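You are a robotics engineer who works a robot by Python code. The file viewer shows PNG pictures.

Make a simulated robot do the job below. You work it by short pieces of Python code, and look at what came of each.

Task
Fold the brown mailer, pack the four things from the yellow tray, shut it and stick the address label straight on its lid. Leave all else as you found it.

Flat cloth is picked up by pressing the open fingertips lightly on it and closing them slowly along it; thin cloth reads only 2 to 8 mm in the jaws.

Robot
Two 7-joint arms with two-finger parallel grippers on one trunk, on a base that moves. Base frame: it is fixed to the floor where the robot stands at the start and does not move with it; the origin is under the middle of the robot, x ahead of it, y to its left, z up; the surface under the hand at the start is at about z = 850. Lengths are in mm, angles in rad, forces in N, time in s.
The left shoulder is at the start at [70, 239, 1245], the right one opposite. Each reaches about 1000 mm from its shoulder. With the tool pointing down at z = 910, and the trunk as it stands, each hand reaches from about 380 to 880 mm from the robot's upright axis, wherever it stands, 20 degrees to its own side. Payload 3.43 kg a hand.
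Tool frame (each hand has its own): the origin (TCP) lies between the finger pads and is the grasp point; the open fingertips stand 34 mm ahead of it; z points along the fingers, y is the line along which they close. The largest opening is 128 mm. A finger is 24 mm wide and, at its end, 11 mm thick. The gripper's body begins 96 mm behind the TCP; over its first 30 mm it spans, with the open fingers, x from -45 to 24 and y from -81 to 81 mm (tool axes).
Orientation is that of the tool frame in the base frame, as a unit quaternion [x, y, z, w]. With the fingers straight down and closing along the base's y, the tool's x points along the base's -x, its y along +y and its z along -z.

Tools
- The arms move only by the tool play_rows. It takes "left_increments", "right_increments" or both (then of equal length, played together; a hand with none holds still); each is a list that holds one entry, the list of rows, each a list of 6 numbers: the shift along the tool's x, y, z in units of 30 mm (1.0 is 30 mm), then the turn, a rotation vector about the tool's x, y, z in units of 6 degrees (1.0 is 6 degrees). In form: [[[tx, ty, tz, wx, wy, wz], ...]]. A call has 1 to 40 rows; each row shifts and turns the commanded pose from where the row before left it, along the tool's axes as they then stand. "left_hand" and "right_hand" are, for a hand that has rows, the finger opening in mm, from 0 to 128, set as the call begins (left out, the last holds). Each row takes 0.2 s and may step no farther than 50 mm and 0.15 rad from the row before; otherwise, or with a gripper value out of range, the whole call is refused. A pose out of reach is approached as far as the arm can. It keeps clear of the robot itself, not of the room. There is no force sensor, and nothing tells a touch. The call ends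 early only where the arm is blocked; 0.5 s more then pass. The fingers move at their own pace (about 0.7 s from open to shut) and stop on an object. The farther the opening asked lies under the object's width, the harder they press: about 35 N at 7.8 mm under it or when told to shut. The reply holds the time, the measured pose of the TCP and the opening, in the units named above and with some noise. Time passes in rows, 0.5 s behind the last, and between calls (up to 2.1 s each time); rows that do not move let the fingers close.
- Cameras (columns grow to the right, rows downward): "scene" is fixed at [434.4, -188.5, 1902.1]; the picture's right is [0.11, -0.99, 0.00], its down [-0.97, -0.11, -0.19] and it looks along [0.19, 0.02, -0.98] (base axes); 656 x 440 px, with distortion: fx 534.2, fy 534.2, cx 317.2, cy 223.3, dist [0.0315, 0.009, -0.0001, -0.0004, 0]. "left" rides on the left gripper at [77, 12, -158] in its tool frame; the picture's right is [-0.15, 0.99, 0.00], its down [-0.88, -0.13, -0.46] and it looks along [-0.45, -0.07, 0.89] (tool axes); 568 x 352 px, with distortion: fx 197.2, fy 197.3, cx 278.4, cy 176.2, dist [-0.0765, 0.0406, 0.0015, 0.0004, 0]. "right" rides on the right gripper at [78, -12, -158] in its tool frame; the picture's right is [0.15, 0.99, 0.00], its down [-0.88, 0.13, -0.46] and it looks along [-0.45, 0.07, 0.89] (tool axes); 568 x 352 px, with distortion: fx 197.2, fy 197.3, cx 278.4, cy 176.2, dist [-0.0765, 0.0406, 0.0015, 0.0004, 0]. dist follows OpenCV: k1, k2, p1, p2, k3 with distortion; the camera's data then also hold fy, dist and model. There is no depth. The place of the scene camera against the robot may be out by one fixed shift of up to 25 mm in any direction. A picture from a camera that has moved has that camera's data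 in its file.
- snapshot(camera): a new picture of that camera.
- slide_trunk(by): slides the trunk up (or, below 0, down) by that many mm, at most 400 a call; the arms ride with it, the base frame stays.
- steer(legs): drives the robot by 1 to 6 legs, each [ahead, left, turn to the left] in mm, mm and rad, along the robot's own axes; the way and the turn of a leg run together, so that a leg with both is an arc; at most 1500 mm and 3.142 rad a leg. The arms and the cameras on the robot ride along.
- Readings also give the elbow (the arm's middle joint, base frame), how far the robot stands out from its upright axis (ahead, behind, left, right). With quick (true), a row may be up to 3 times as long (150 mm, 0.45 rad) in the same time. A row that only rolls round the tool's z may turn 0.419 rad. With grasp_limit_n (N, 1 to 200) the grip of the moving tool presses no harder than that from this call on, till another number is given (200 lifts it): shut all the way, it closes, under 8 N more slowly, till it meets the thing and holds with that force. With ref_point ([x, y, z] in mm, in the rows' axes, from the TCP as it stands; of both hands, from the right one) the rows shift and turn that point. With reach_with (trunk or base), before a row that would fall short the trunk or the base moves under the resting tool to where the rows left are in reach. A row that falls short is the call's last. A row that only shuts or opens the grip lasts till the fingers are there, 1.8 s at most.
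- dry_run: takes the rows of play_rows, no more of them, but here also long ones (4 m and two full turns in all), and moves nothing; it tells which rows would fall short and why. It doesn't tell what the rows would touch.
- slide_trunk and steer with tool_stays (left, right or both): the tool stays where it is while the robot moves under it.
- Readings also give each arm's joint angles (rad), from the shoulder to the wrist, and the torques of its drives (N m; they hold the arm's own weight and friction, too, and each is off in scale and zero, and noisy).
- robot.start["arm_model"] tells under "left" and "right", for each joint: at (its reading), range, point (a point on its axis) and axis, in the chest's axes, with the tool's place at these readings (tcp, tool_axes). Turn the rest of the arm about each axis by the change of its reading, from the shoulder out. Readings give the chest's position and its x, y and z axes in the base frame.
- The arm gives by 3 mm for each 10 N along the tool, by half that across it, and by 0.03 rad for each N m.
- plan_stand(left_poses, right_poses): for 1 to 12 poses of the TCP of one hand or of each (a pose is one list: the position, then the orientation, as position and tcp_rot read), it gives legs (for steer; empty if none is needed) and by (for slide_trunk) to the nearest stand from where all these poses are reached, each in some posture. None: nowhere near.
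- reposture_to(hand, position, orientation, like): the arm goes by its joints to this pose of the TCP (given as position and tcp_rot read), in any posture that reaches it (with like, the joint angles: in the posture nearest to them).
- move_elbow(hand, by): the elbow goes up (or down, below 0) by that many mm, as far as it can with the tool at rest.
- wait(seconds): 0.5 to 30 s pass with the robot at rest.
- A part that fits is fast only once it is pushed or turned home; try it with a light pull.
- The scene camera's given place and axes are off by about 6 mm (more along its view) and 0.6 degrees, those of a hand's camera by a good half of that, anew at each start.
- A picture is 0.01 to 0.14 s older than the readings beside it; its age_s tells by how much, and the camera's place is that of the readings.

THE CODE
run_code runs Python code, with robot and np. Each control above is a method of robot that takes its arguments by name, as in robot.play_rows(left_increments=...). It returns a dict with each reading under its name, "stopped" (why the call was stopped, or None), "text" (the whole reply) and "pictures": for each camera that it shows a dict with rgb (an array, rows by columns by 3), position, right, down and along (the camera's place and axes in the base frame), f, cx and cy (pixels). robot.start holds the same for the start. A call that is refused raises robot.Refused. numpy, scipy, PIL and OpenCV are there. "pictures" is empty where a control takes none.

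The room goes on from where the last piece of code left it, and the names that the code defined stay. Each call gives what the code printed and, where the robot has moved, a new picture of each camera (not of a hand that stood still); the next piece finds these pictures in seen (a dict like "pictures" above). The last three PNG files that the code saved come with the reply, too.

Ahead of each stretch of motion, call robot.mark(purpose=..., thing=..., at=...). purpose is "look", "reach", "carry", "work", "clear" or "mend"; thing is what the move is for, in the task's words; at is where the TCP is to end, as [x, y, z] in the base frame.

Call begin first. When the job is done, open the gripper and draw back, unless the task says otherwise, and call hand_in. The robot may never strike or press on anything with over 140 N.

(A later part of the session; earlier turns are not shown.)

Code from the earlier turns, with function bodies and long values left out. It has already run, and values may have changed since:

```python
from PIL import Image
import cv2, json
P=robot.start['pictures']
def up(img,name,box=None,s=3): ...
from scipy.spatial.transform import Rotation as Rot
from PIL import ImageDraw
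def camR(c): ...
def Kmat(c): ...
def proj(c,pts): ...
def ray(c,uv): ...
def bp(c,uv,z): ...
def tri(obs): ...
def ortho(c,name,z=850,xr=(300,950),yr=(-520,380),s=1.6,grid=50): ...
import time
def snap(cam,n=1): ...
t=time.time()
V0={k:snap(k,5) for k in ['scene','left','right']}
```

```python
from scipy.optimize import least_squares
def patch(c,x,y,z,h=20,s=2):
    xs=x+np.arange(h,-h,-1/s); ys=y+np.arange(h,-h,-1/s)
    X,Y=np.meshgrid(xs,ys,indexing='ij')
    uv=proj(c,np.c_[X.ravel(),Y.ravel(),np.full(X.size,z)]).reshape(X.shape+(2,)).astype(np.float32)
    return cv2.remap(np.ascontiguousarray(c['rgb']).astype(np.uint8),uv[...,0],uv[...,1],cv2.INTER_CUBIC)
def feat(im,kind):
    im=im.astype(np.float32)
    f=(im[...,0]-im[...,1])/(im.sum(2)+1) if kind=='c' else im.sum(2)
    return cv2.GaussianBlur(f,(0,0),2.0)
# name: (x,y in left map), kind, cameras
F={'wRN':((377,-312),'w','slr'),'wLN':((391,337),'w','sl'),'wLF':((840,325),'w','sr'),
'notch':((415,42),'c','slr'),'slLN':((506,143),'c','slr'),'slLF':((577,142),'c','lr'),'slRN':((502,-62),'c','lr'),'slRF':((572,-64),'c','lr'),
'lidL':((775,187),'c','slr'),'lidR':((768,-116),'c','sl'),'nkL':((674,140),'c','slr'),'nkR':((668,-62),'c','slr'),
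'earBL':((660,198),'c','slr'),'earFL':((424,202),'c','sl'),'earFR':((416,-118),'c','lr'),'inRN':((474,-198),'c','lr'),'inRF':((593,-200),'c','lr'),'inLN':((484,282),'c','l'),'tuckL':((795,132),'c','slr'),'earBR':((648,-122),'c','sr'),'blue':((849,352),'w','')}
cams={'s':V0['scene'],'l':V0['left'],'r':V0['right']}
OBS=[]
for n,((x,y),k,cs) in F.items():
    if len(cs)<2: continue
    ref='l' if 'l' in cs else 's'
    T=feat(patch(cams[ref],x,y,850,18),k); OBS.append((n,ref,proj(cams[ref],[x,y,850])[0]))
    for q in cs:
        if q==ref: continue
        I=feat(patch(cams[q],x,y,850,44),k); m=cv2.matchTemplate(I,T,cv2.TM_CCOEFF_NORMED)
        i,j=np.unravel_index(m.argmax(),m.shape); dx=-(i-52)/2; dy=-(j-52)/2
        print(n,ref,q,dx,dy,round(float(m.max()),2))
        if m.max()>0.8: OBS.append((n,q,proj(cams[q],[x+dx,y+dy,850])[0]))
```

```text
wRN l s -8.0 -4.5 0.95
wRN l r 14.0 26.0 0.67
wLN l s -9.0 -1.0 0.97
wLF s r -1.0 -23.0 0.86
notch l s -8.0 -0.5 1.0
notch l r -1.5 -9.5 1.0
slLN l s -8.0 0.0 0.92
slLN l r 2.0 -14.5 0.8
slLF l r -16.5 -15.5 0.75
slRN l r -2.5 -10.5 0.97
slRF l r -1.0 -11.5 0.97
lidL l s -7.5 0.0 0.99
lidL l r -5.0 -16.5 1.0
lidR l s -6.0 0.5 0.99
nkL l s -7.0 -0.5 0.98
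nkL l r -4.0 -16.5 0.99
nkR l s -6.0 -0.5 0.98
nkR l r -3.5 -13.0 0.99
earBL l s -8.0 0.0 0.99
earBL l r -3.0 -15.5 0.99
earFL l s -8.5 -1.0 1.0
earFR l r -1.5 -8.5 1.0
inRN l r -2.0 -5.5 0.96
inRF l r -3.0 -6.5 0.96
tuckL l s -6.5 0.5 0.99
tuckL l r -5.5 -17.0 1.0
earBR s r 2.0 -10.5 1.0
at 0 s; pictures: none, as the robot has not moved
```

```python
OBS=[o for o in OBS if not (o[0]=='slLN' and o[1]=='r')]
def corr(c,d):
    c=dict(c); R=camR(c); dR=Rot.from_rotvec(d[3:6]).as_matrix()
    c['position']=c['position']+R.T@d[:3]; R2=dR.T@R
    c['right'],c['down'],c['along']=R2; return c
names=sorted({o[0] for o in OBS if sum(p[0]==o[0] for p in OBS)>1})
def res(p,zfix=None):
    z=p[0]; D={k:p[1+6*i:7+6*i] for i,k in enumerate('slr')}; C={k:corr(cams[k],D[k]) for k in D}; r=[]
    for n,k,uv in OBS:
        if n not in names: continue
        i=names.index(n); xy=p[19+2*i:21+2*i]
        r+=list((proj(C[k],[xy[0],xy[1],z+(0 if F[n][1]=='w' else 2.5)])[0]-uv)/0.35)
    r+=list(D['s'][:3]/12)+list(D['s'][3:]/0.007)
    for k in 'lr': r+=list(D[k][:3]/2.5)+list(D[k][3:]/0.0045)
    r.append((z-850)/8)
    return np.array(r)
p0=np.r_[850,np.zeros(18),np.array([F[n][0] for n in names]).ravel()]
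s=least_squares(res,p0,loss='soft_l1'); cov=np.linalg.inv(s.jac.T@s.jac)
np.set_printoptions(precision=3,suppress=True,linewidth=160)
print(s.x[0],np.sqrt(cov[0,0]),s.cost); print(s.x[1:19].reshape(3,6))
for i,n in enumerate(names): print(n,s.x[19+2*i:21+2*i].round(1),np.sqrt(np.diag(cov)[19+2*i:21+2*i]).round(1))
print(s.fun.round(1))
CAL={'scene':s.x[1:7],'left':s.x[7:13],'right':s.x[13:19]}
AM=robot.start['arm_model']
def fk(h,q,r=None,full=False):
    m=AM[h]; R=np.eye(3); t=np.zeros(3); pts=[];axs=[]
    for i in range(7):
        p=np.array(m['point'][i]); a=np.array(m['axis'][i]); a=a/np.linalg.norm(a)
        pts.append(R@p+t); axs.append(R@a)
        Ri=Rot.from_rotvec(a*(q[i]-m['at'][i])).as_matrix()
        t=R@(p-Ri@p)+t; R=R@Ri
    tcp=R@np.array(m['tcp'])+t; Rt=R@np.array(m['tool_axes']).T
    r=r or robot.start; Rc=np.array(r['chest axes']).T; pc=np.array(r['chest position'])
    if full: return Rc@tcp+pc,Rc@Rt,np.array(pts)@Rc.T+pc,np.array(axs)@Rc.T
    return Rc@tcp+pc,Rc@Rt
for h in ['left','right']:
    print(fk(h,robot.start[h+'_joint angles'],full=True))
    print(fk(h,np.zeros(7),full=True))
import inspect
print([a for a in dir(robot) if not a.startswith('_')])
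```

```text
842.8594476687193 3.721908881681804 12.598476932079565
[[ 9.969 -5.211  1.375  0.002 -0.007  0.005]
 [-0.179 -0.249  0.483 -0.    -0.     0.001]
 [ 0.522  0.359 -1.121 -0.008  0.002 -0.001]]
earBL [662.4 198.8] [3.  3.6]
earBR [ 656.3 -123.6] [2.8 2.3]
earFL [424.  202.9] [2.5 3.6]
earFR [ 415.8 -119.9] [2.2 2.2]
inRF [ 594.4 -201.1] [2.5 2.4]
inRN [ 474.3 -198.9] [2.2 2.4]
lidL [778.4 187.7] [3.6 3.7]
lidR [ 771.  -117.6] [3.4 2.5]
nkL [676.7 139.8] [3.  3.3]
nkR [670.7 -63.9] [2.8 2.4]
notch [414.6  41.9] [2.3 2.7]
slLN [506.8 143.7] [2.4 3.2]
slRF [574.6 -66.1] [2.5 2.4]
slRN [502.4 -63.7] [2.3 2.3]
tuckL [799.1 132.1] [3.6 3.4]
wLF [852.9 328.5] [4.2 4.8]
wLN [390.5 340.7] [2.7 4.6]
wRN [ 375.7 -317.9] [2.4 2.5]
[-0.4 -0.3 -0.2 -0.5 -0.2 -0.1 -0.2 -0.2 -0.8  0.4 -1.3  0.1  0.3 -0.5 -0.1  0.3 -0.5  0.3  0.3 -0.1  0.3 -0.  -0.4 -0.2  0.3  0.5 -0.4  1.6  0.7 -0.5 -0.1
 -0.  -0.2 -0.2 -0.2 -0.4  0.5 -0.1  0.4  0.  -0.7  0.4  0.1  0.2  1.   0.7 -0.3  0.5  0.3  0.2  1.1  0.2 -0.1  0.   0.2 -0.4  0.4 -0.3 -0.3 -0.1 -0.2 -0.2
 -0.1  0.1  0.1 -0.   2.1 -0.3 -1.3 -0.4  1.8 -0.2 -1.1 -0.5 -0.   0.4  0.3  0.1  0.7  0.1  0.2  0.3  0.2  0.4  0.8 -0.4  0.1  0.2 -1.   0.7 -0.1 -0.1  0.2
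 -0.1 -0.   0.2  0.2  0.1 -0.4 -1.8  0.5 -0.3 -0.9]
(array([ 513.065,   64.079, 1135.635]), array([[-1.   ,  0.   ,  0.003],
       [ 0.   ,  1.   ,  0.001],
       [-0.003,  0.001, -1.   ]]), array([[  69.603,  164.4  , 1244.61 ],
       [  69.603,  240.5  , 1244.61 ],
       [ 179.702,  296.042, 1280.6  ],
       [ 450.575,  396.301, 1367.61 ],
       [ 491.469,  291.674, 1375.39 ],
       [ 512.247,   63.769, 1371.644],
       [ 512.471,   63.841, 1316.642]]), array([[ 0.   , -1.   ,  0.   ],
       [-0.311,  0.   ,  0.95 ],
       [-0.857, -0.432, -0.28 ],
       [ 0.291,  0.043, -0.956],
       [-0.091,  0.996,  0.017],
       [ 0.996,  0.091,  0.004],
       [-0.003, -0.001,  1.   ]]))
(array([ 69.458, 240.477, 243.6  ]), array([[-1., -0., -0.],
       [-0.,  1., -0.],
       [ 0., -0., -1.]]), array([[  69.603,  164.4  , 1244.61 ],
       [  69.603,  240.5  , 1244.61 ],
       [  69.572,  240.516, 1116.15 ],
       [ 102.178,  240.511,  816.264],
       [  69.534,  240.488,  708.495],
       [  69.475,  240.489,  479.611],
       [  69.482,  240.448,  424.608]]), array([[ 0., -1.,  0.],
       [ 1.,  0., -0.],
       [-0.,  0.,  1.],
       [ 0., -1.,  0.],
       [-0.,  0.,  1.],
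       [-0., -1.,  0.],
       [ 0.,  0.,  1.]]))
(array([ 540.87 , -442.559, 1099.911]), array([[-1.   ,  0.   ,  0.003],
       [ 0.   ,  1.   , -0.   ],
       [-0.003, -0.   , -1.   ]]), array([[  69.603, -162.2  , 1244.61 ],
       [  69.603, -238.4  , 1244.61 ],
       [ 190.944, -199.543, 1227.961],
       [ 484.853, -137.146, 1201.733],
       [ 524.757, -233.475, 1244.169],
       [ 540.18 , -442.581, 1335.919],
       [ 540.321, -442.599, 1280.918]]), array([[ 0.   , -1.   ,  0.   ],
       [-0.135,  0.   , -0.991],
       [ 0.944,  0.302, -0.129],
       [ 0.003, -0.402, -0.916],
       [ 0.068, -0.914,  0.401],
       [ 0.997,  0.075,  0.003],
       [ 0.003, -0.   , -1.   ]]))
(array([  69.633, -238.167,  243.687]), array([[-1.,  0.,  0.],
       [ 0.,  1.,  0.],
       [-0.,  0., -1.]]), array([[  69.603, -162.2  , 1244.61 ],
       [  69.603, -238.4  , 1244.61 ],
       [  69.535, -238.372, 1116.116],
       [ 102.224, -238.326,  816.29 ],
       [  69.534, -238.279,  708.568],
       [  69.555, -238.222,  479.697],
       [  69.547, -238.214,  424.695]]), array([[ 0., -1.,  0.],
       [-1.,  0., -0.],
       [ 0.,  0., -1.],
       [ 0., -1., -0.],
       [ 0.,  0., -1.],
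       [ 0., -1., -0.],
       [ 0.,  0., -1.]]))
['Refused', 'start']
at 0 s; pictures: none, as the robot has not moved
```

```python
def planeview(c,o,a,b,ar,br,s=8,name=None,grid=10):
    # image columns along a, rows along b
    A,B=np.meshgrid(np.arange(ar[0],ar[1],1/s),np.arange(br[0],br[1],1/s))
    pts=np.array(o)+A.reshape(-1,1)*np.array(a)+B.reshape(-1,1)*np.array(b)
    uv=proj(c,pts).reshape(A.shape+(2,)).astype(np.float32)
    im=cv2.remap(np.ascontiguousarray(c['rgb']).astype(np.uint8),uv[...,0],uv[...,1],cv2.INTER_CUBIC)
    im=Image.fromarray(im); d=ImageDraw.Draw(im,'RGBA')
    if grid:
        for x in range(int(np.ceil(ar[0]/grid))*grid,int(ar[1]),grid):
            r=(x-ar[0])*s; d.line([(r,0),(r,im.height)],fill=(0,0,255,70)); d.text((r+2,2),str(x),fill=(255,0,0))
        for y in range(int(np.ceil(br[0]/grid))*grid,int(br[1]),grid):
            r=(y-br[0])*s; d.line([(0,r),(im.width,r)],fill=(0,0,255,70)); d.text((2,r),str(y),fill=(255,0,0))
    if name: im.save(name)
    return im
def hcat(ims,name):
    W=sum(i.width for i in ims);H=max(i.height for i in ims);o=Image.new('RGB',(W,H));x=0
    for i in ims:o.paste(i,(x,0));x+=i.width
    o.save(name)
def gam(c,g=0.6):
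    c=dict(c);c['rgb']=(255*(c['rgb']/255.)**g).astype(np.uint8);return c
for h,n in [('left','s1.png'),('right','s2.png')]:
    c=gam(V0[h]); p=np.array(robot.start[h+'_position']); R=Rot.from_quat(robot.start[h+'_tcp_rot']).as_matrix()
    ims=[planeview(c,p+R[:,1]*64,R[:,0],R[:,2],(-25,25),(-70,45),7),planeview(c,p+R[:,0]*12,R[:,1],R[:,2],(50,100),(-70,45),7),
    planeview(c,p-R[:,1]*64,R[:,0],R[:,2],(-25,25),(-70,45),7),planeview(c,p+R[:,0]*12,-R[:,1],R[:,2],(50,100),(-70,45),7)]
    hcat(ims,n)
up(gam(V0['scene'],0.8)['rgb'],'s3.png',(0,170,230,340),6)
```

```text
at 0 s; pictures: s1.png, s2.png, s3.png
```

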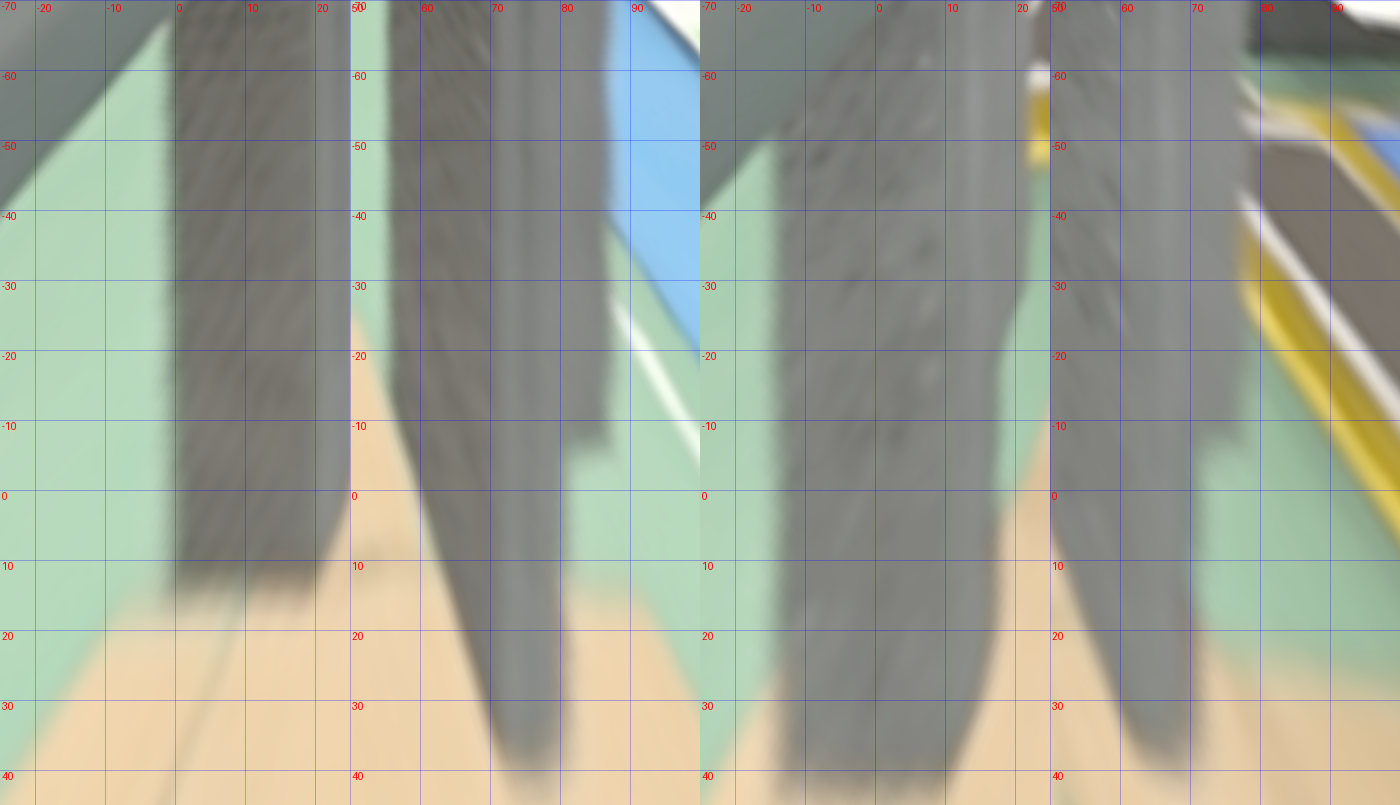

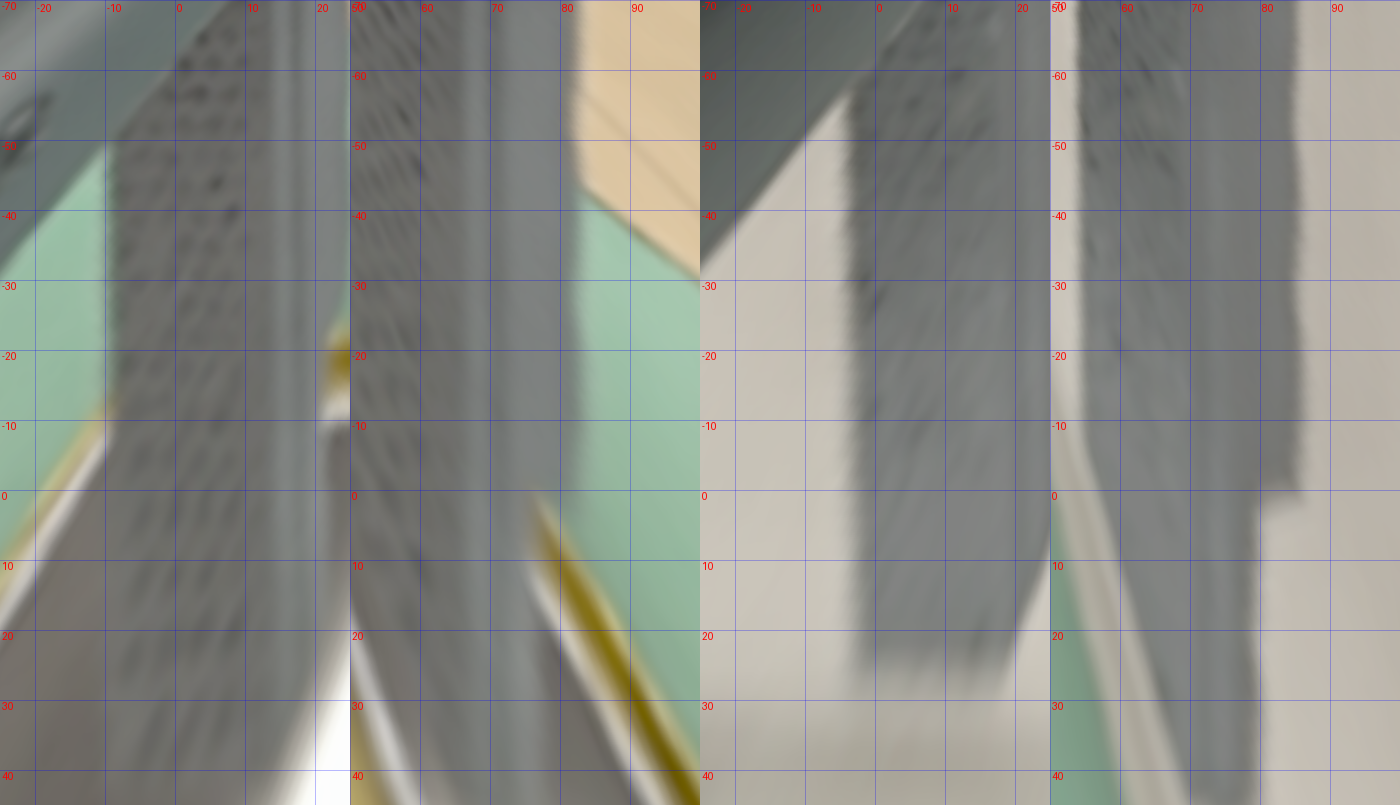

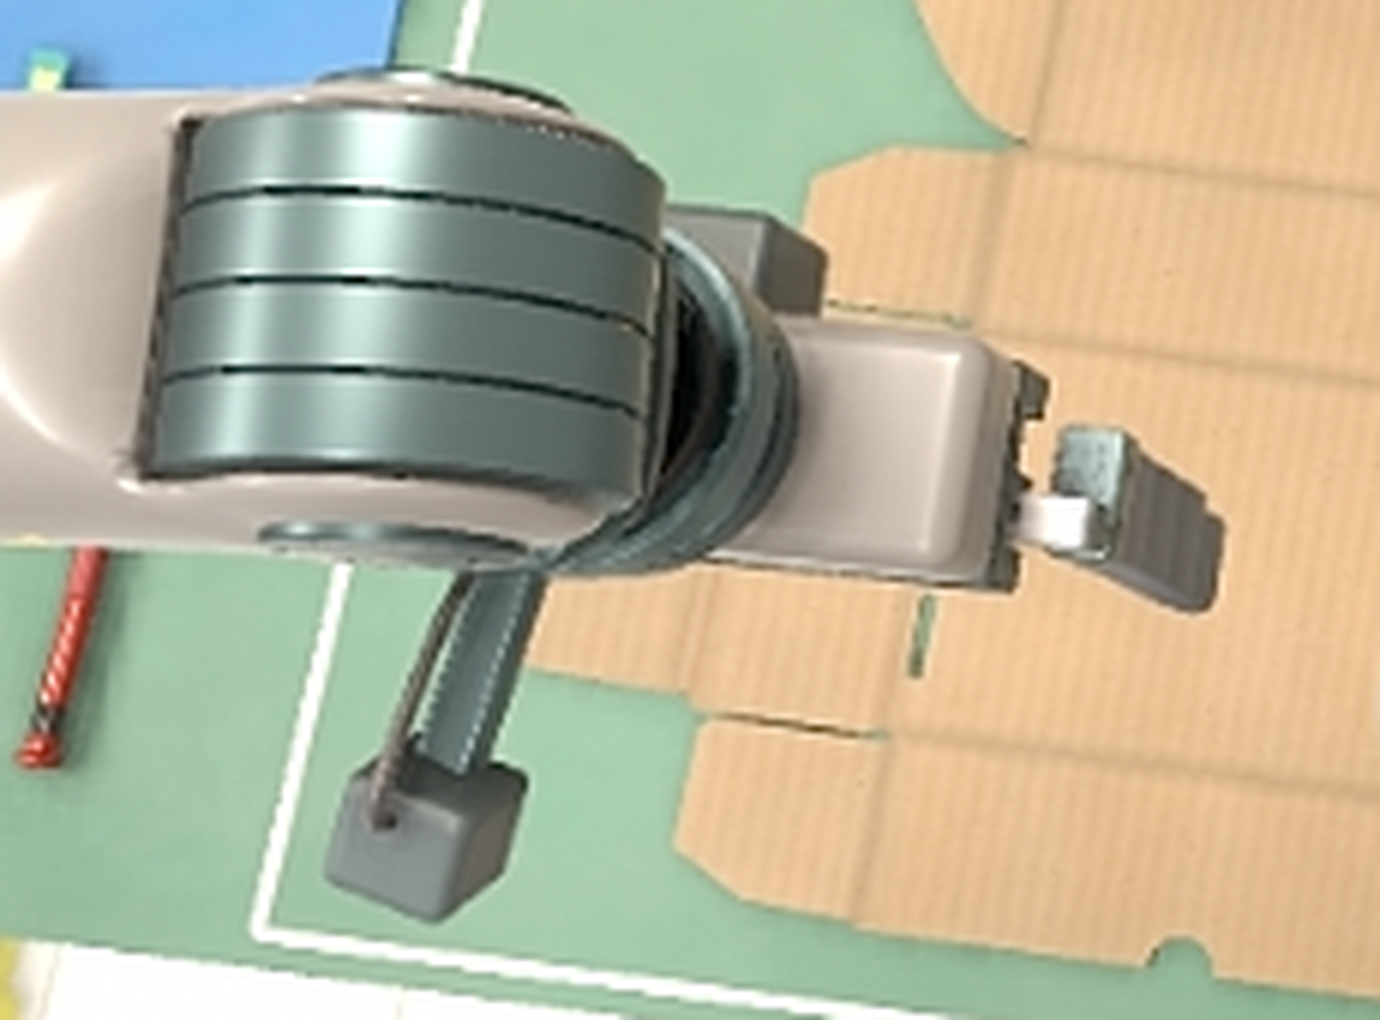

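```python
def zoom(c,box,s,name=None,pts=None,lines=None,grid=10):
    im=Image.fromarray(c['rgb']).crop(box); im=im.resize((int(im.width*s),int(im.height*s)),Image.BICUBIC); d=ImageDraw.Draw(im,'RGBA')
    T=lambda uv:((uv[0]+.5-box[0])*s,(uv[1]+.5-box[1])*s)
    if grid:
        for u in range(-(-box[0]//grid)*grid,box[2],grid): x=T((u,0))[0]; d.line([(x,0),(x,8)],fill=(255,0,0)); d.line([(x,0),(x,im.height)],fill=(0,0,255,35)); d.text((x+2,8),str(u),fill=(255,0,0))
        for v in range(-(-box[1]//grid)*grid,box[3],grid): y=T((0,v))[1]; d.line([(0,y),(8,y)],fill=(255,0,0)); d.line([(0,y),(im.width,y)],fill=(0,0,255,35)); d.text((10,y-4),str(v),fill=(255,0,0))
    for p in (pts if pts is not None else []):
        x,y=T(proj(c,p)[0]); d.ellipse([x-2,y-2,x+2,y+2],fill=(255,0,255))
    for L in (lines or []):
        L=np.array(L,float); Q=np.concatenate([np.linspace(L[i],L[i+1],12) for i in range(len(L)-1)]); uv=proj(c,Q)
        if (uv>-5e3).all(): d.line([T(q) for q in uv],fill=(0,255,255,200),width=1)
    if name: im.save(name)
    return im
def fingerlines(p,R,w):
    out=[]
    for sg in (1,-1):
        a=sg*w/2;b=sg*(w/2+11)
        for L in ([(-12,a,-40),(-12,a,34),(12,a,34),(12,a,-40)],[(12,a,34),(12,b,34),(12,b,0)]): out.append(np.array(L)@R.T+p)
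    return out
for h,n,bx in [('left','s1.png',[(175,135,245,215),(330,120,400,200)]),('right','s2.png',[(165,120,235,200),(320,135,390,215)])]:
    c=gam(V0[h],0.7); p=np.array(robot.start[h+'_position']); R=Rot.from_quat(robot.start[h+'_tcp_rot']).as_matrix()
    hcat([zoom(c,b,11,lines=fingerlines(p,R,128)) for b in bx],n)
print(V0['left']['r'])
```

```text
{'stopped': None, 'text': 'taken', 'taken': ''}
at 0 s; pictures: s1.png, s2.png
```

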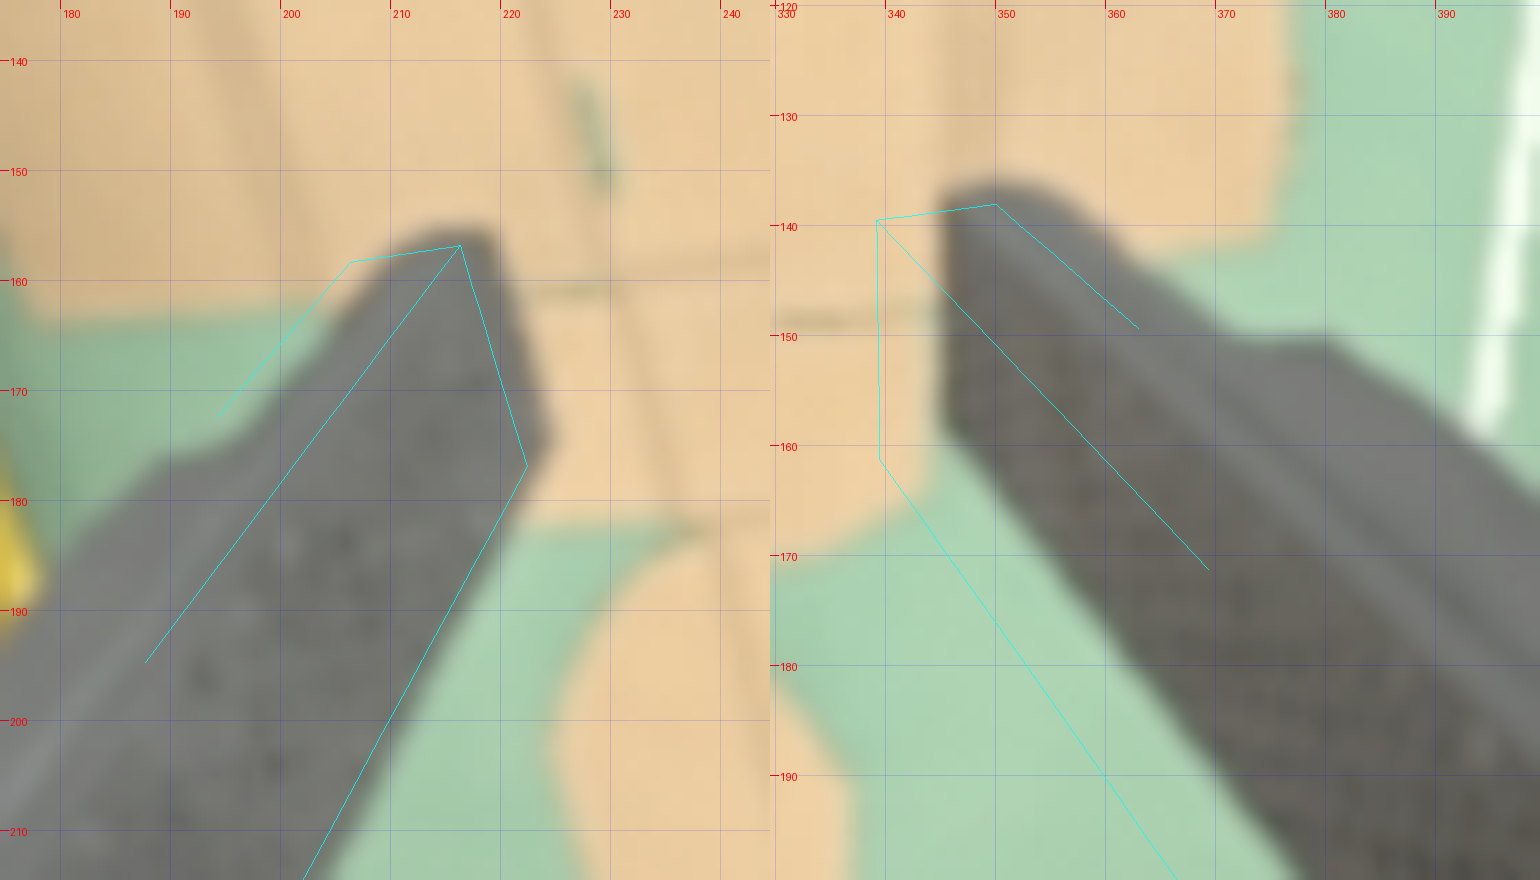

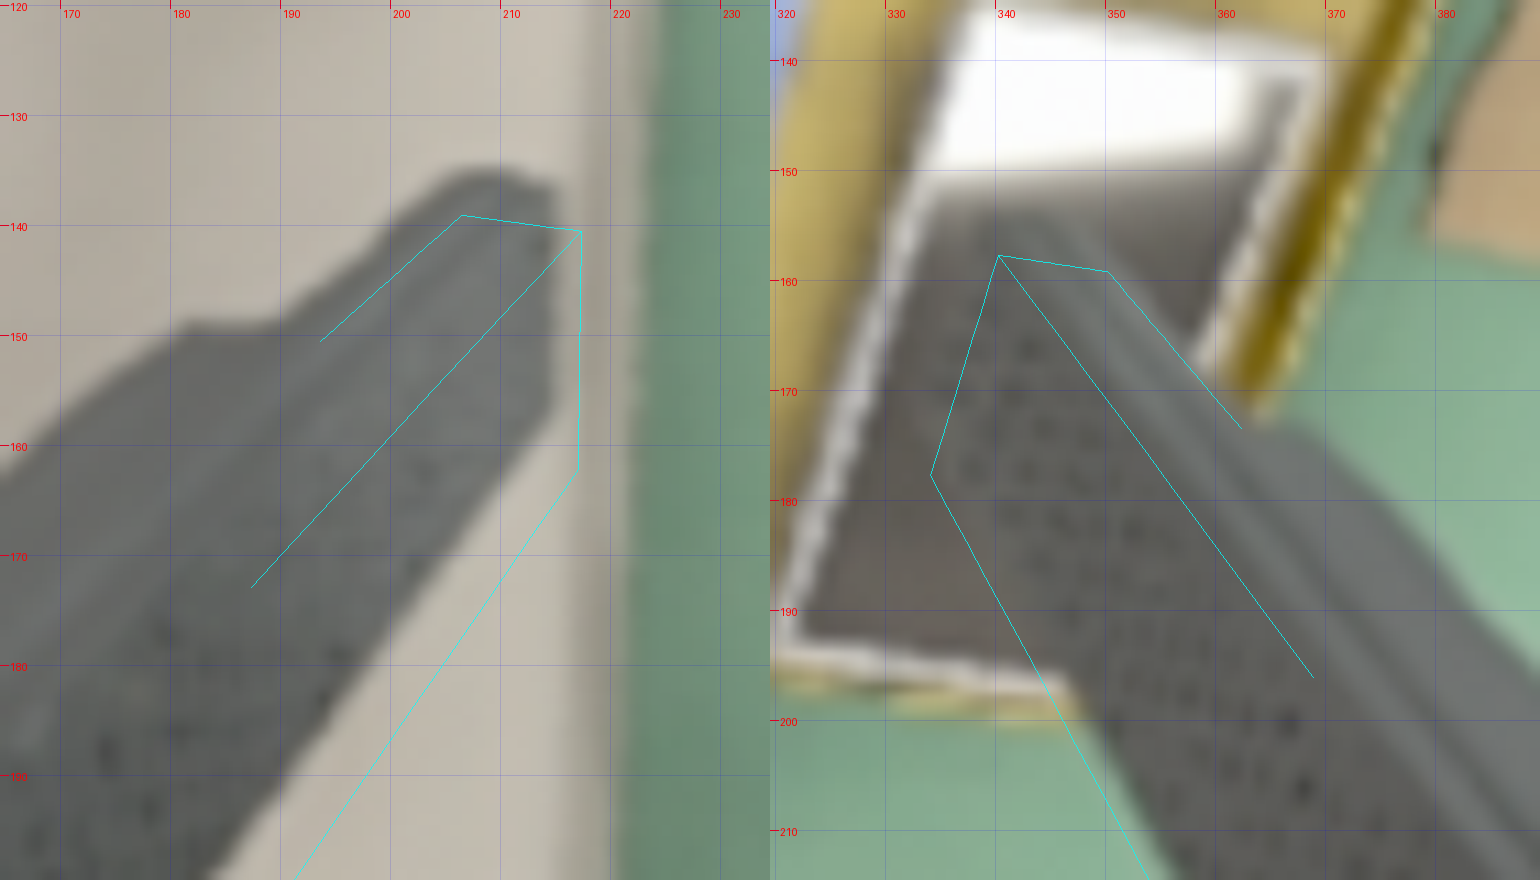

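```python
def pose(r,h): return np.array(r[h+'_position'],float),Rot.from_quat(r[h+'_tcp_rot']).as_matrix()
FO=[('l',(12,-64,34),(219.3,155.4)),('l',(-12,-64,34),(225.2,174.8)),('l',(12,64,34),(344.8,136.7)),('l',(-12,64,34),(345.0,158.3)),
('r',(12,-64,34),(215.0,136.2)),('r',(-12,-64,34),(215.0,157.2)),('r',(12,64,34),(341,153.3))]
# nominal camera in tool frame
CT={}
for h in ['left','right']:
    p,R=pose(robot.start,h); c=dict(P[h]); 
    print(h,R.T@(c['position']-p),(camR(c)@R).round(4))
    c['position']=R.T@(c['position']-p); c['right'],c['down'],c['along']=camR(c)@R; CT[h]=c
def res2(p):
    r=list(res(p[:-1])); g=p[-1]
    for k,pt,uv in FO:
        c=corr(CT[{'l':'left','r':'right'}[k]],p[7:13] if k=='l' else p[13:19]); q=np.array(pt,float); q[1]+=np.sign(q[1])*g
        r+=list((proj(c,q)[0]-uv)/0.5)
    r.append(g/0.7); return np.array(r)
s2=least_squares(res2,np.r_[s.x,0],loss='soft_l1'); cov=np.linalg.inv(s2.jac.T@s2.jac)
print(s2.x[0],np.sqrt(cov[0,0]),s2.cost,s2.x[-1]); print(s2.x[1:19].reshape(3,6)); print(s2.fun[-15:])
for i,n in enumerate(names): print(n,s2.x[19+2*i:21+2*i].round(1),np.sqrt(np.diag(cov)[19+2*i:21+2*i]).round(1))
CAL={'scene':s2.x[1:7],'left':s2.x[7:13],'right':s2.x[13:19]}
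Z0=s2.x[0]
ortho(corr(V0['left'],CAL['left']),'o1.png',Z0+2.5,(390,720),(-220,310),3,20)
ortho(corr(V0['scene'],CAL['scene']),'o2.png',Z0+2.5,(580,900),(-220,310),3,20)
```

```text
left [  76.977   11.454 -158.4  ] [[-0.146  0.989 -0.001]
 [-0.881 -0.13  -0.455]
 [-0.45  -0.066  0.891]]
right [  78.116  -11.8   -157.844] [[ 0.146  0.989 -0.002]
 [-0.88   0.129 -0.456]
 [-0.451  0.068  0.89 ]]
847.7551449545225 1.9004003238207496 18.665853304317178 1.2193472892184436
[[11.274 -5.697  5.935  0.002 -0.006  0.005]
 [-4.341  1.995  0.839 -0.002 -0.     0.001]
 [-0.042  3.108  0.113 -0.007  0.004 -0.001]]
[-0.41  -1.614 -0.127  0.078  0.309  0.11  -0.099  0.753  0.51  -0.962  0.131  0.842 -0.84   0.525  1.742]
earBL [662.8 193.2] [1.4 1.4]
earBR [ 656.8 -126.5] [1.4 0.9]
earFL [426.6 197.1] [1.3 1.3]
earFR [ 418.7 -122.8] [1.1 0.9]
inRF [ 595.5 -203.3] [1.3 1.5]
inRN [ 476.6 -200.9] [1.1 1.3]
lidL [777.9 182.1] [1.6 1.5]
lidR [ 770.7 -120.5] [1.7 1.2]
nkL [677.1 134.6] [1.4 1.3]
nkR [671.1 -67.3] [1.3 1. ]
notch [417.4  37.6] [1.2 0.9]
slLN [508.6 138.5] [1.2 1.1]
slRF [575.9 -69.6] [1.3 1. ]
slRN [504.4 -67.1] [1.1 0.9]
tuckL [798.4 127.1] [1.7 1.4]
wLF [851.6 321.7] [2.  2.3]
wLN [393.4 333.5] [1.5 1.8]
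wRN [ 378.8 -318.9] [1.4 1.3]
at 0 s; pictures: o1.png, o2.png
```

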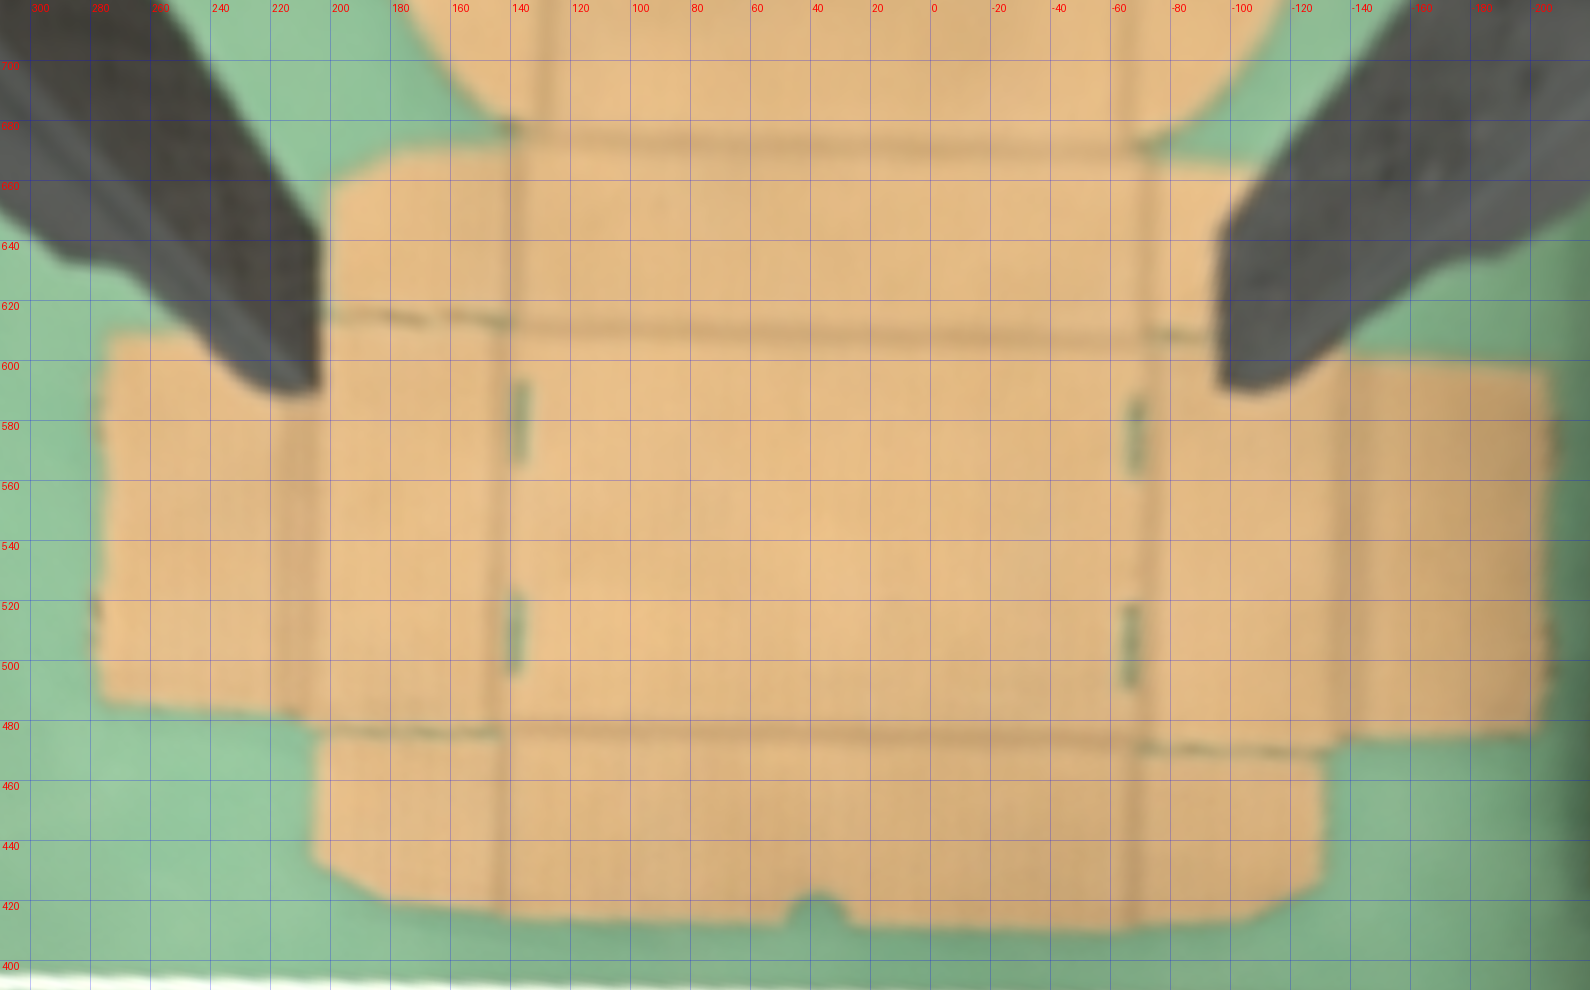

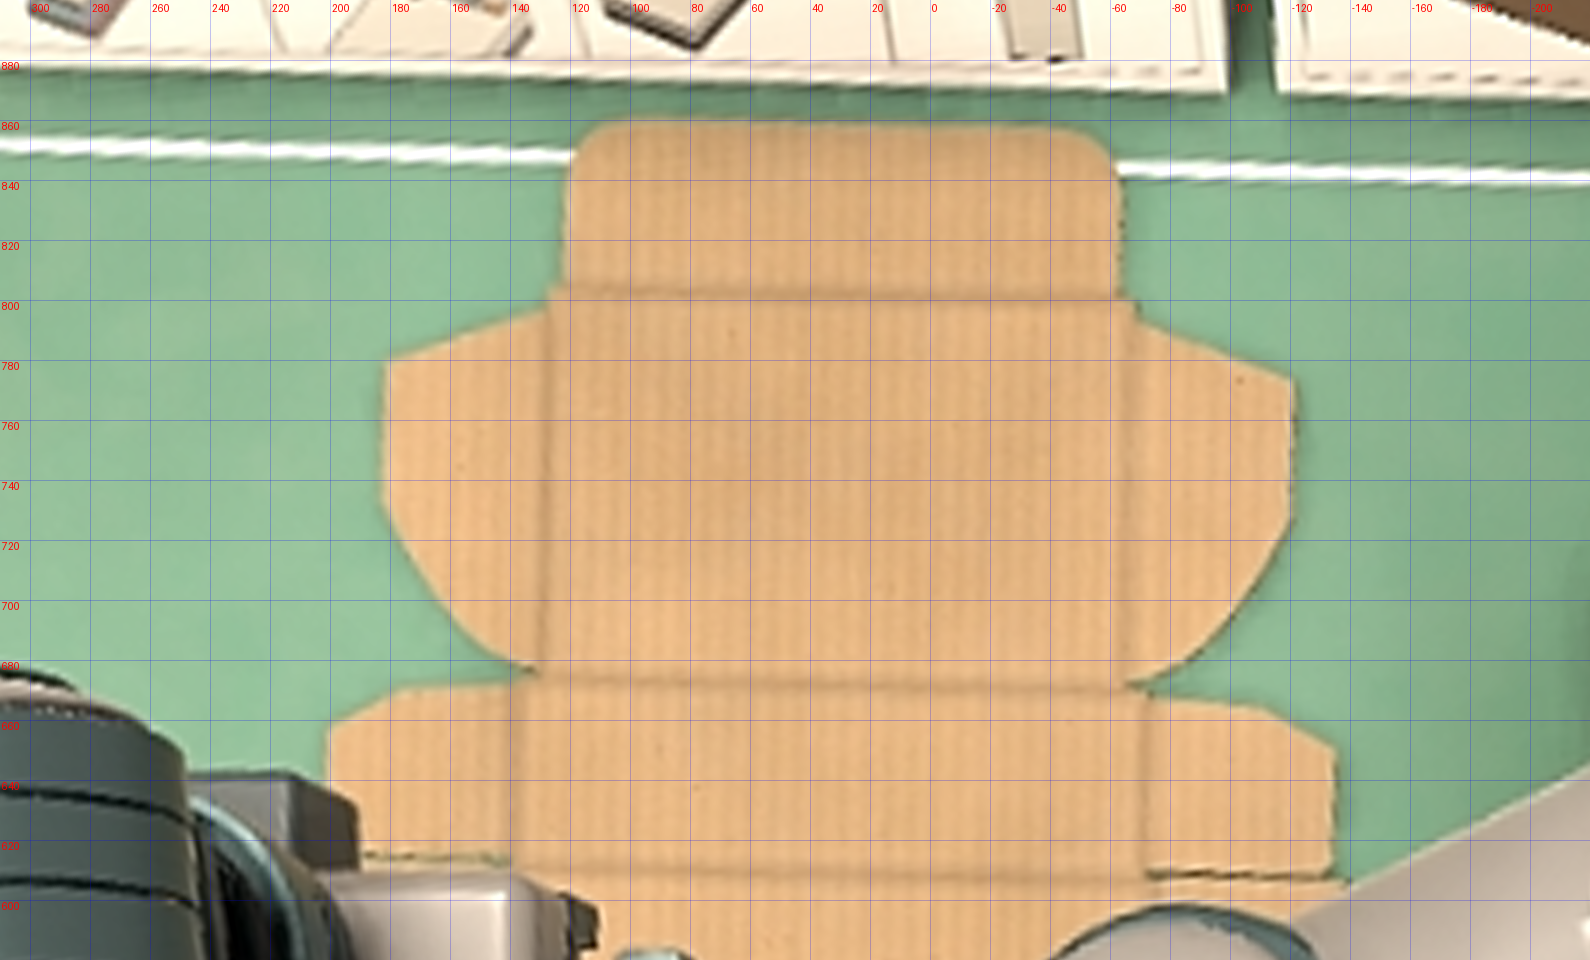

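```python
D=np.pi/180
def Rx(a): return Rot.from_rotvec([a*D,0,0]).as_matrix()
def Ry(a): return Rot.from_rotvec([0,a*D,0]).as_matrix()
def Rz(a): return Rot.from_rotvec([0,0,a*D]).as_matrix()
DOWN=np.diag([-1.,1,-1])
Z0=848.5
BOX={'c':np.array([541.7,35.5,Z0]),'a':-1.2}
def B(u,v,w): return BOX['c']+Rz(BOX['a'])@np.array([u,v,w],float)
def BR(R): return Rz(BOX['a'])@R
def toB(p): return (np.array(p)-BOX['c'])@Rz(BOX['a'])
def at(pt,R,tool=(0,0,34)): return (np.array(pt,float)-R@np.array(tool,float),R)
def chest(dz=0,dx=0,dy=0): return {'chest axes':robot.start['chest axes'],'chest position':np.array(robot.start['chest position'])+[dx,dy,dz]}
def ik(h,p,R,q0,r=None,iters=60,null=0.0,qref=None):
    q=np.array(q0,float); lim=np.array(AM[h]['range'])
    for it in range(iters):
        t,Rt,pts,ax=fk(h,q,r,True); e=np.r_[(p-t)/300,Rot.from_matrix(R@Rt.T).as_rotvec()]
        J=np.r_[np.cross(ax,t-pts).T/300,ax.T]; Ji=J.T@np.linalg.inv(J@J.T+1e-4*np.eye(6))
        dq=Ji@e
        if null and it<iters-8:
            mid=lim.mean(1); hr=(lim[:,1]-lim[:,0])/2; x=(q-mid)/hr
            g=-x**7/hr*3 if qref is None else (qref-q)*0.5-x**7/hr*2
            dq+=(np.eye(7)-Ji@J)@g*null
        n=np.abs(dq).max(); q=np.clip(q+dq*min(1,0.3/max(n,1e-9)),lim[:,0],lim[:,1])
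        if not null and np.abs(e).max()<1e-4: break
    t,Rt,pts,ax=fk(h,q,r,True)
    return q,np.linalg.norm(p-t)+300*np.linalg.norm(Rot.from_matrix(R@Rt.T).as_rotvec()),pts[3]
qL=np.array(robot.start['left_joint angles']); qR=np.array(robot.start['right_joint angles'])
tests=[('left','hold',at(B(20,65,3),BR(Rx(-35)@Rz(-90)@DOWN))),
('right','front',at(B(-105,26,0),BR(Rz(90)@DOWN))),
('right','frontover',at(B(-25,26,40),BR(Rz(90)@DOWN))),
('right','flap',at(B(210,-130,0),BR(DOWN))),
('right','side',at(B(0,-220,0),BR(DOWN))),
('right','sidetop',at(B(0,-110,130),BR(DOWN))),
('left','side',at(B(0,220,0),BR(DOWN))),
('right','white',at([478,-390,852],DOWN)),
('right','glass',at([625,-390,852],DOWN)),
('right','label',at([745,-395,925],Ry(-75)@Rz(90)@DOWN)),
]
for dz in (0,100,180):
    print('dz',dz)
    for h,n,(p,R) in tests:
        q,e,el=ik(h,p,R,[1.2,0.5,-1.0,1.6,-1.5,1.5,-1.2],chest(dz),null=0.3)
        print(' ',h,n,q.round(2),round(e,1),el.round(0))
up(V0['scene']['rgb'],'s1.png',(380,0,656,440),3)
print(bp(corr(V0['scene'],CAL['scene']),[(503,390),(520,150),(515,250)],Z0))
print(bp(corr(V0['right'],CAL['right']),[(231,10),(224,130),(221,200)],Z0))
```

```text
dz 0
  left hold [ 1.04  0.78 -1.29  1.82 -1.57  1.07 -3.  ] 252.4 [ 356.  519. 1088.]
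  right front [ 1.56  0.1  -1.92  1.94 -1.71  1.25 -2.83] 0.0 [ 499. -250. 1230.]
  right frontover [ 1.59  0.13 -1.83  1.75 -1.59  1.31 -3.  ] 22.9 [ 498. -264. 1246.]
  right flap [ 1.44  0.23 -1.7   0.99 -1.59  1.37 -2.35] 0.0 [ 490. -306. 1186.]
  right side [ 1.44  0.7  -1.75  1.96 -1.77  1.37 -1.84] 0.0 [ 414. -490. 1193.]
  right sidetop [ 1.75  0.46 -1.79  1.92 -1.47  1.39 -1.68] 0.0 [ 463. -399. 1307.]
  left side [ 1.42  0.84 -1.72  1.94 -1.76  1.36 -2.04] 0.0 [ 376.  538. 1194.]
  right white [ 1.28  1.2  -1.58  2.07 -1.8   1.38 -2.25] 0.0 [ 246. -626. 1192.]
  right glass [ 1.42  0.94 -1.67  1.58 -1.66  1.35 -2.48] 0.0 [ 346. -564. 1199.]
  right label [ 0.95  1.12 -1.46  2.   -2.86  0.9  -2.98] 297.8 [ 247. -610. 1121.]
dz 100
  left hold [ 0.99  0.74 -1.44  1.67 -1.58  0.89 -3.  ] 294.2 [ 355.  504. 1161.]
  right front [ 1.42  0.06 -2.04  1.82 -1.86  1.15 -2.84] 0.0 [ 492. -237. 1265.]
  right frontover [ 1.51  0.08 -2.01  1.65 -1.68  1.14 -3.  ] 23.5 [ 497. -243. 1303.]
  right flap [ 1.28  0.16 -1.67  0.81 -1.69  1.28 -2.44] 0.0 [ 479. -276. 1220.]
  right side [ 1.23  0.67 -1.73  1.83 -1.94  1.3  -1.88] 0.0 [ 404. -478. 1220.]
  right sidetop [ 1.53  0.45 -1.79  1.89 -1.68  1.36 -1.67] 0.0 [ 468. -397. 1322.]
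  left side [ 1.21  0.79 -1.69  1.81 -1.92  1.27 -2.08] 0.0 [ 371.  523. 1228.]
  right white [ 1.07  1.13 -1.57  1.95 -1.95  1.24 -2.26] 0.0 [ 254. -613. 1243.]
  right glass [ 1.24  0.88 -1.66  1.46 -1.75  1.21 -2.52] 0.0 [ 352. -547. 1245.]
  right label [ 1.12  1.01 -1.93  1.92 -2.86  1.06 -2.63] 426.8 [ 294. -584. 1224.]
dz 180
  left hold [ 0.87  0.66 -1.44  1.49 -1.57  0.82 -3.  ] 339.6 [ 346.  479. 1198.]
  right front [ 1.29  0.03 -2.12  1.67 -1.95  1.07 -2.88] 0.0 [ 477. -225. 1290.]
  right frontover [ 1.42  0.03 -2.13  1.53 -1.73  1.01 -3.  ] 29.6 [ 491. -221. 1341.]
  right flap [ 1.16  0.03 -1.63  0.49 -1.71  1.18 -2.62] 0.0 [ 462. -220. 1252.]
  right side [ 1.09  0.62 -1.72  1.69 -2.04  1.21 -1.94] 0.0 [ 393. -461. 1250.]
  right sidetop [ 1.36  0.44 -1.78  1.81 -1.83  1.34 -1.7 ] 0.0 [ 461. -392. 1335.]
  left side [ 1.08  0.74 -1.7   1.67 -2.    1.17 -2.12] 0.0 [ 367.  504. 1262.]
  right white [ 0.96  1.06 -1.61  1.8  -2.03  1.11 -2.28] 0.0 [ 265. -595. 1286.]
  right glass [ 1.13  0.8  -1.67  1.3  -1.78  1.09 -2.57] 0.0 [ 359. -523. 1284.]
  right label [ 1.39  0.58 -2.57  1.68 -2.86  1.29 -1.93] 334.6 [ 428. -457. 1333.]
[[ 370.401 -549.531  848.5  ]
 [ 844.982 -563.81   848.5  ]
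 [ 637.411 -562.201  848.5  ]]
[[ 385.352 -545.528  848.5  ]
 [ 591.163 -549.96   848.5  ]
 [ 769.679 -553.05   848.5  ]]
at 0 s; pictures: s1.png
```

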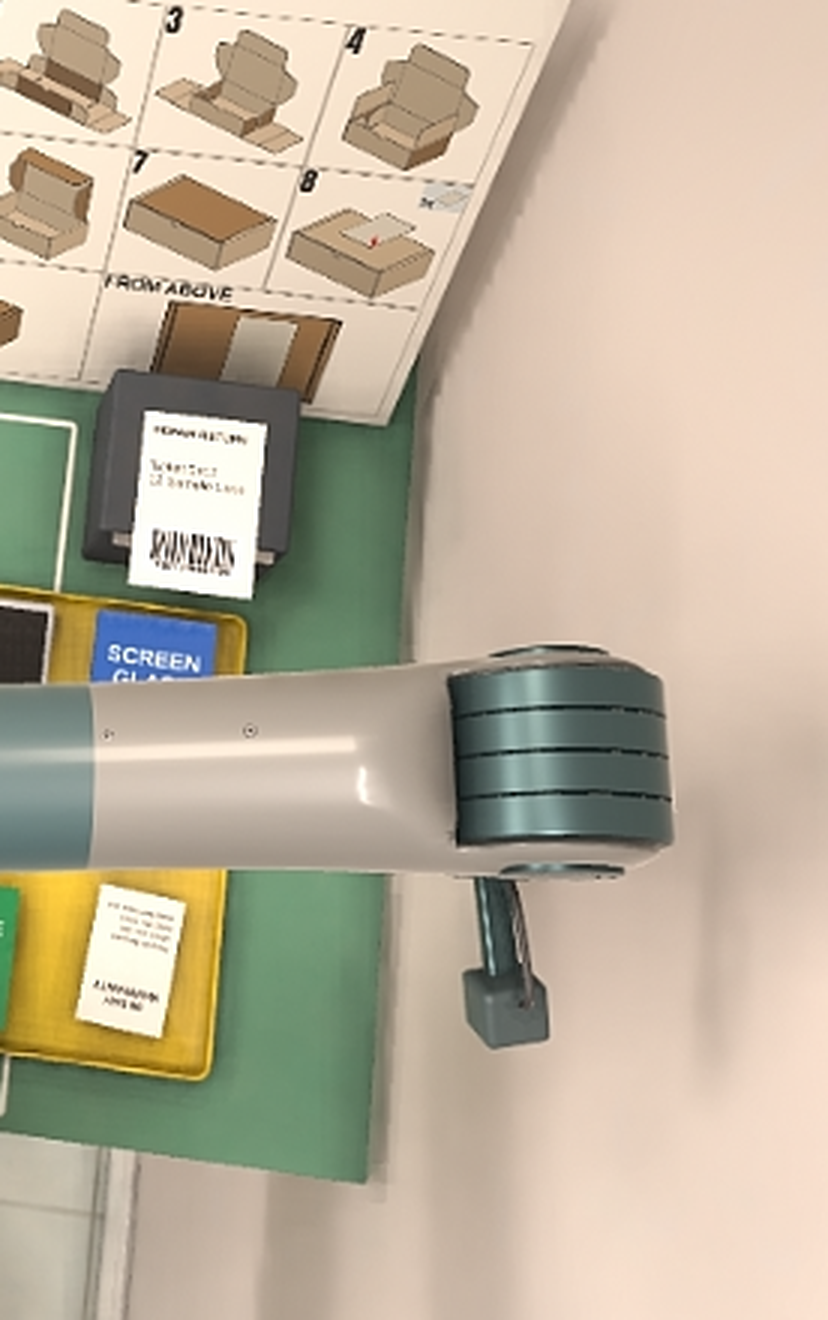

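```python
RF=BR(Rz(90)@DOWN)
for tp in [B(-105,-26,150),B(-60,-150,230)]:
  for seed in ([1.3,0.3,-1.3,1.9,1.4,-1.4,0.2],[1.0,0.0,-0.8,1.9,0.9,-1.7,0.2],[1.3,0.3,-1.3,1.9,-1.7,1.4,-2.8]):
    q,e,el=ik('right',tp,RF,seed,chest(0),null=0.2,qref=np.array(seed))
    print(tp.round(0),q.round(2),round(e,1),el.round(0))
    dev=[]
    for t in np.linspace(0,1,7):
        a,Rt,pts,ax=fk('right',qR+(q-qR)*t,None,True); dev.append((a.round(0).tolist(),pts[3].round(0).tolist()))
    print('   ',[d[0] for d in dev])
def rows_from(p0,R0,poses):
    rows=[];p,R=np.array(p0),R0
    for p1,R1 in poses:
        rows.append(list(map(float,np.r_[R.T@(p1-p)/30,Rot.from_matrix(R.T@R1).as_rotvec()/(6*D)]))); p,R=p1,R1
    return rows
p0,R0=pose(robot.start,'right')
r=robot.dry_run(right_increments=[rows_from(p0,R0,[(p0+np.array([-30,40,0])*k*0.8+np.array([0,10,0])*k,R0) for k in range(1,11)])])
print(r['text'])
```

```text
[436.  12. 998.] [ 1.54  0.27 -1.57  2.1   1.54 -1.58  0.28] 0.0 [ 491. -322. 1232.]
    [[541.0, -443.0, 1100.0], [517.0, -592.0, 1359.0], [431.0, -488.0, 1672.0], [352.0, -158.0, 1789.0], [346.0, 153.0, 1602.0], [396.0, 213.0, 1254.0], [436.0, 12.0, 998.0]]
[436.  12. 998.] [ 1.35  0.25 -1.36  2.1   1.46 -1.81  0.26] 0.0 [ 484. -315. 1159.]
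    [[541.0, -443.0, 1100.0], [517.0, -601.0, 1337.0], [452.0, -508.0, 1642.0], [401.0, -188.0, 1765.0], [400.0, 122.0, 1589.0], [425.0, 191.0, 1250.0], [436.0, 12.0, 999.0]]
[436.  12. 998.] [ 1.55  0.27 -1.58  2.1  -1.59  1.57 -2.86] 0.0 [ 491. -322. 1236.]
    [[541.0, -443.0, 1100.0], [414.0, -485.0, 1279.0], [286.0, -382.0, 1424.0], [218.0, -188.0, 1450.0], [239.0, -11.0, 1345.0], [328.0, 60.0, 1168.0], [436.0, 12.0, 998.0]]
[ 479. -113. 1078.] [ 1.66  0.59 -1.47  2.14  1.71 -1.65  0.01] 0.0 [ 443. -448. 1282.]
    [[541.0, -443.0, 1100.0], [500.0, -618.0, 1367.0], [387.0, -531.0, 1685.0], [319.0, -214.0, 1806.0], [366.0, 74.0, 1632.0], [458.0, 103.0, 1310.0], [479.0, -113.0, 1078.0]]
[ 479. -113. 1078.] [ 1.47  0.55 -1.23  2.14  1.65 -1.86  0.03] 0.0 [ 450. -436. 1216.]
    [[541.0, -443.0, 1100.0], [501.0, -626.0, 1341.0], [410.0, -555.0, 1651.0], [363.0, -253.0, 1783.0], [406.0, 34.0, 1625.0], [474.0, 80.0, 1308.0], [479.0, -113.0, 1078.0]]
[ 479. -113. 1078.] [ 1.58  0.58 -1.37  2.14 -1.45  1.74 -3.  ] 35.4 [ 446. -445. 1255.]
    [[541.0, -443.0, 1100.0], [405.0, -500.0, 1267.0], [278.0, -418.0, 1401.0], [225.0, -250.0, 1436.0], [268.0, -100.0, 1362.0], [372.0, -49.0, 1222.0], [479.0, -113.0, 1078.0]]
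right hand would fall short: row 3, 4, 5, 6, 7, 8, 9, 10 (row 3: the arm would meet the robot's body; short by 35.0 mm and 0.0 rad; another posture of the arm reaches the last pose; with reach_with the robot looks for a place from which the rows are in reach)
at 0 s; pictures: scene
```

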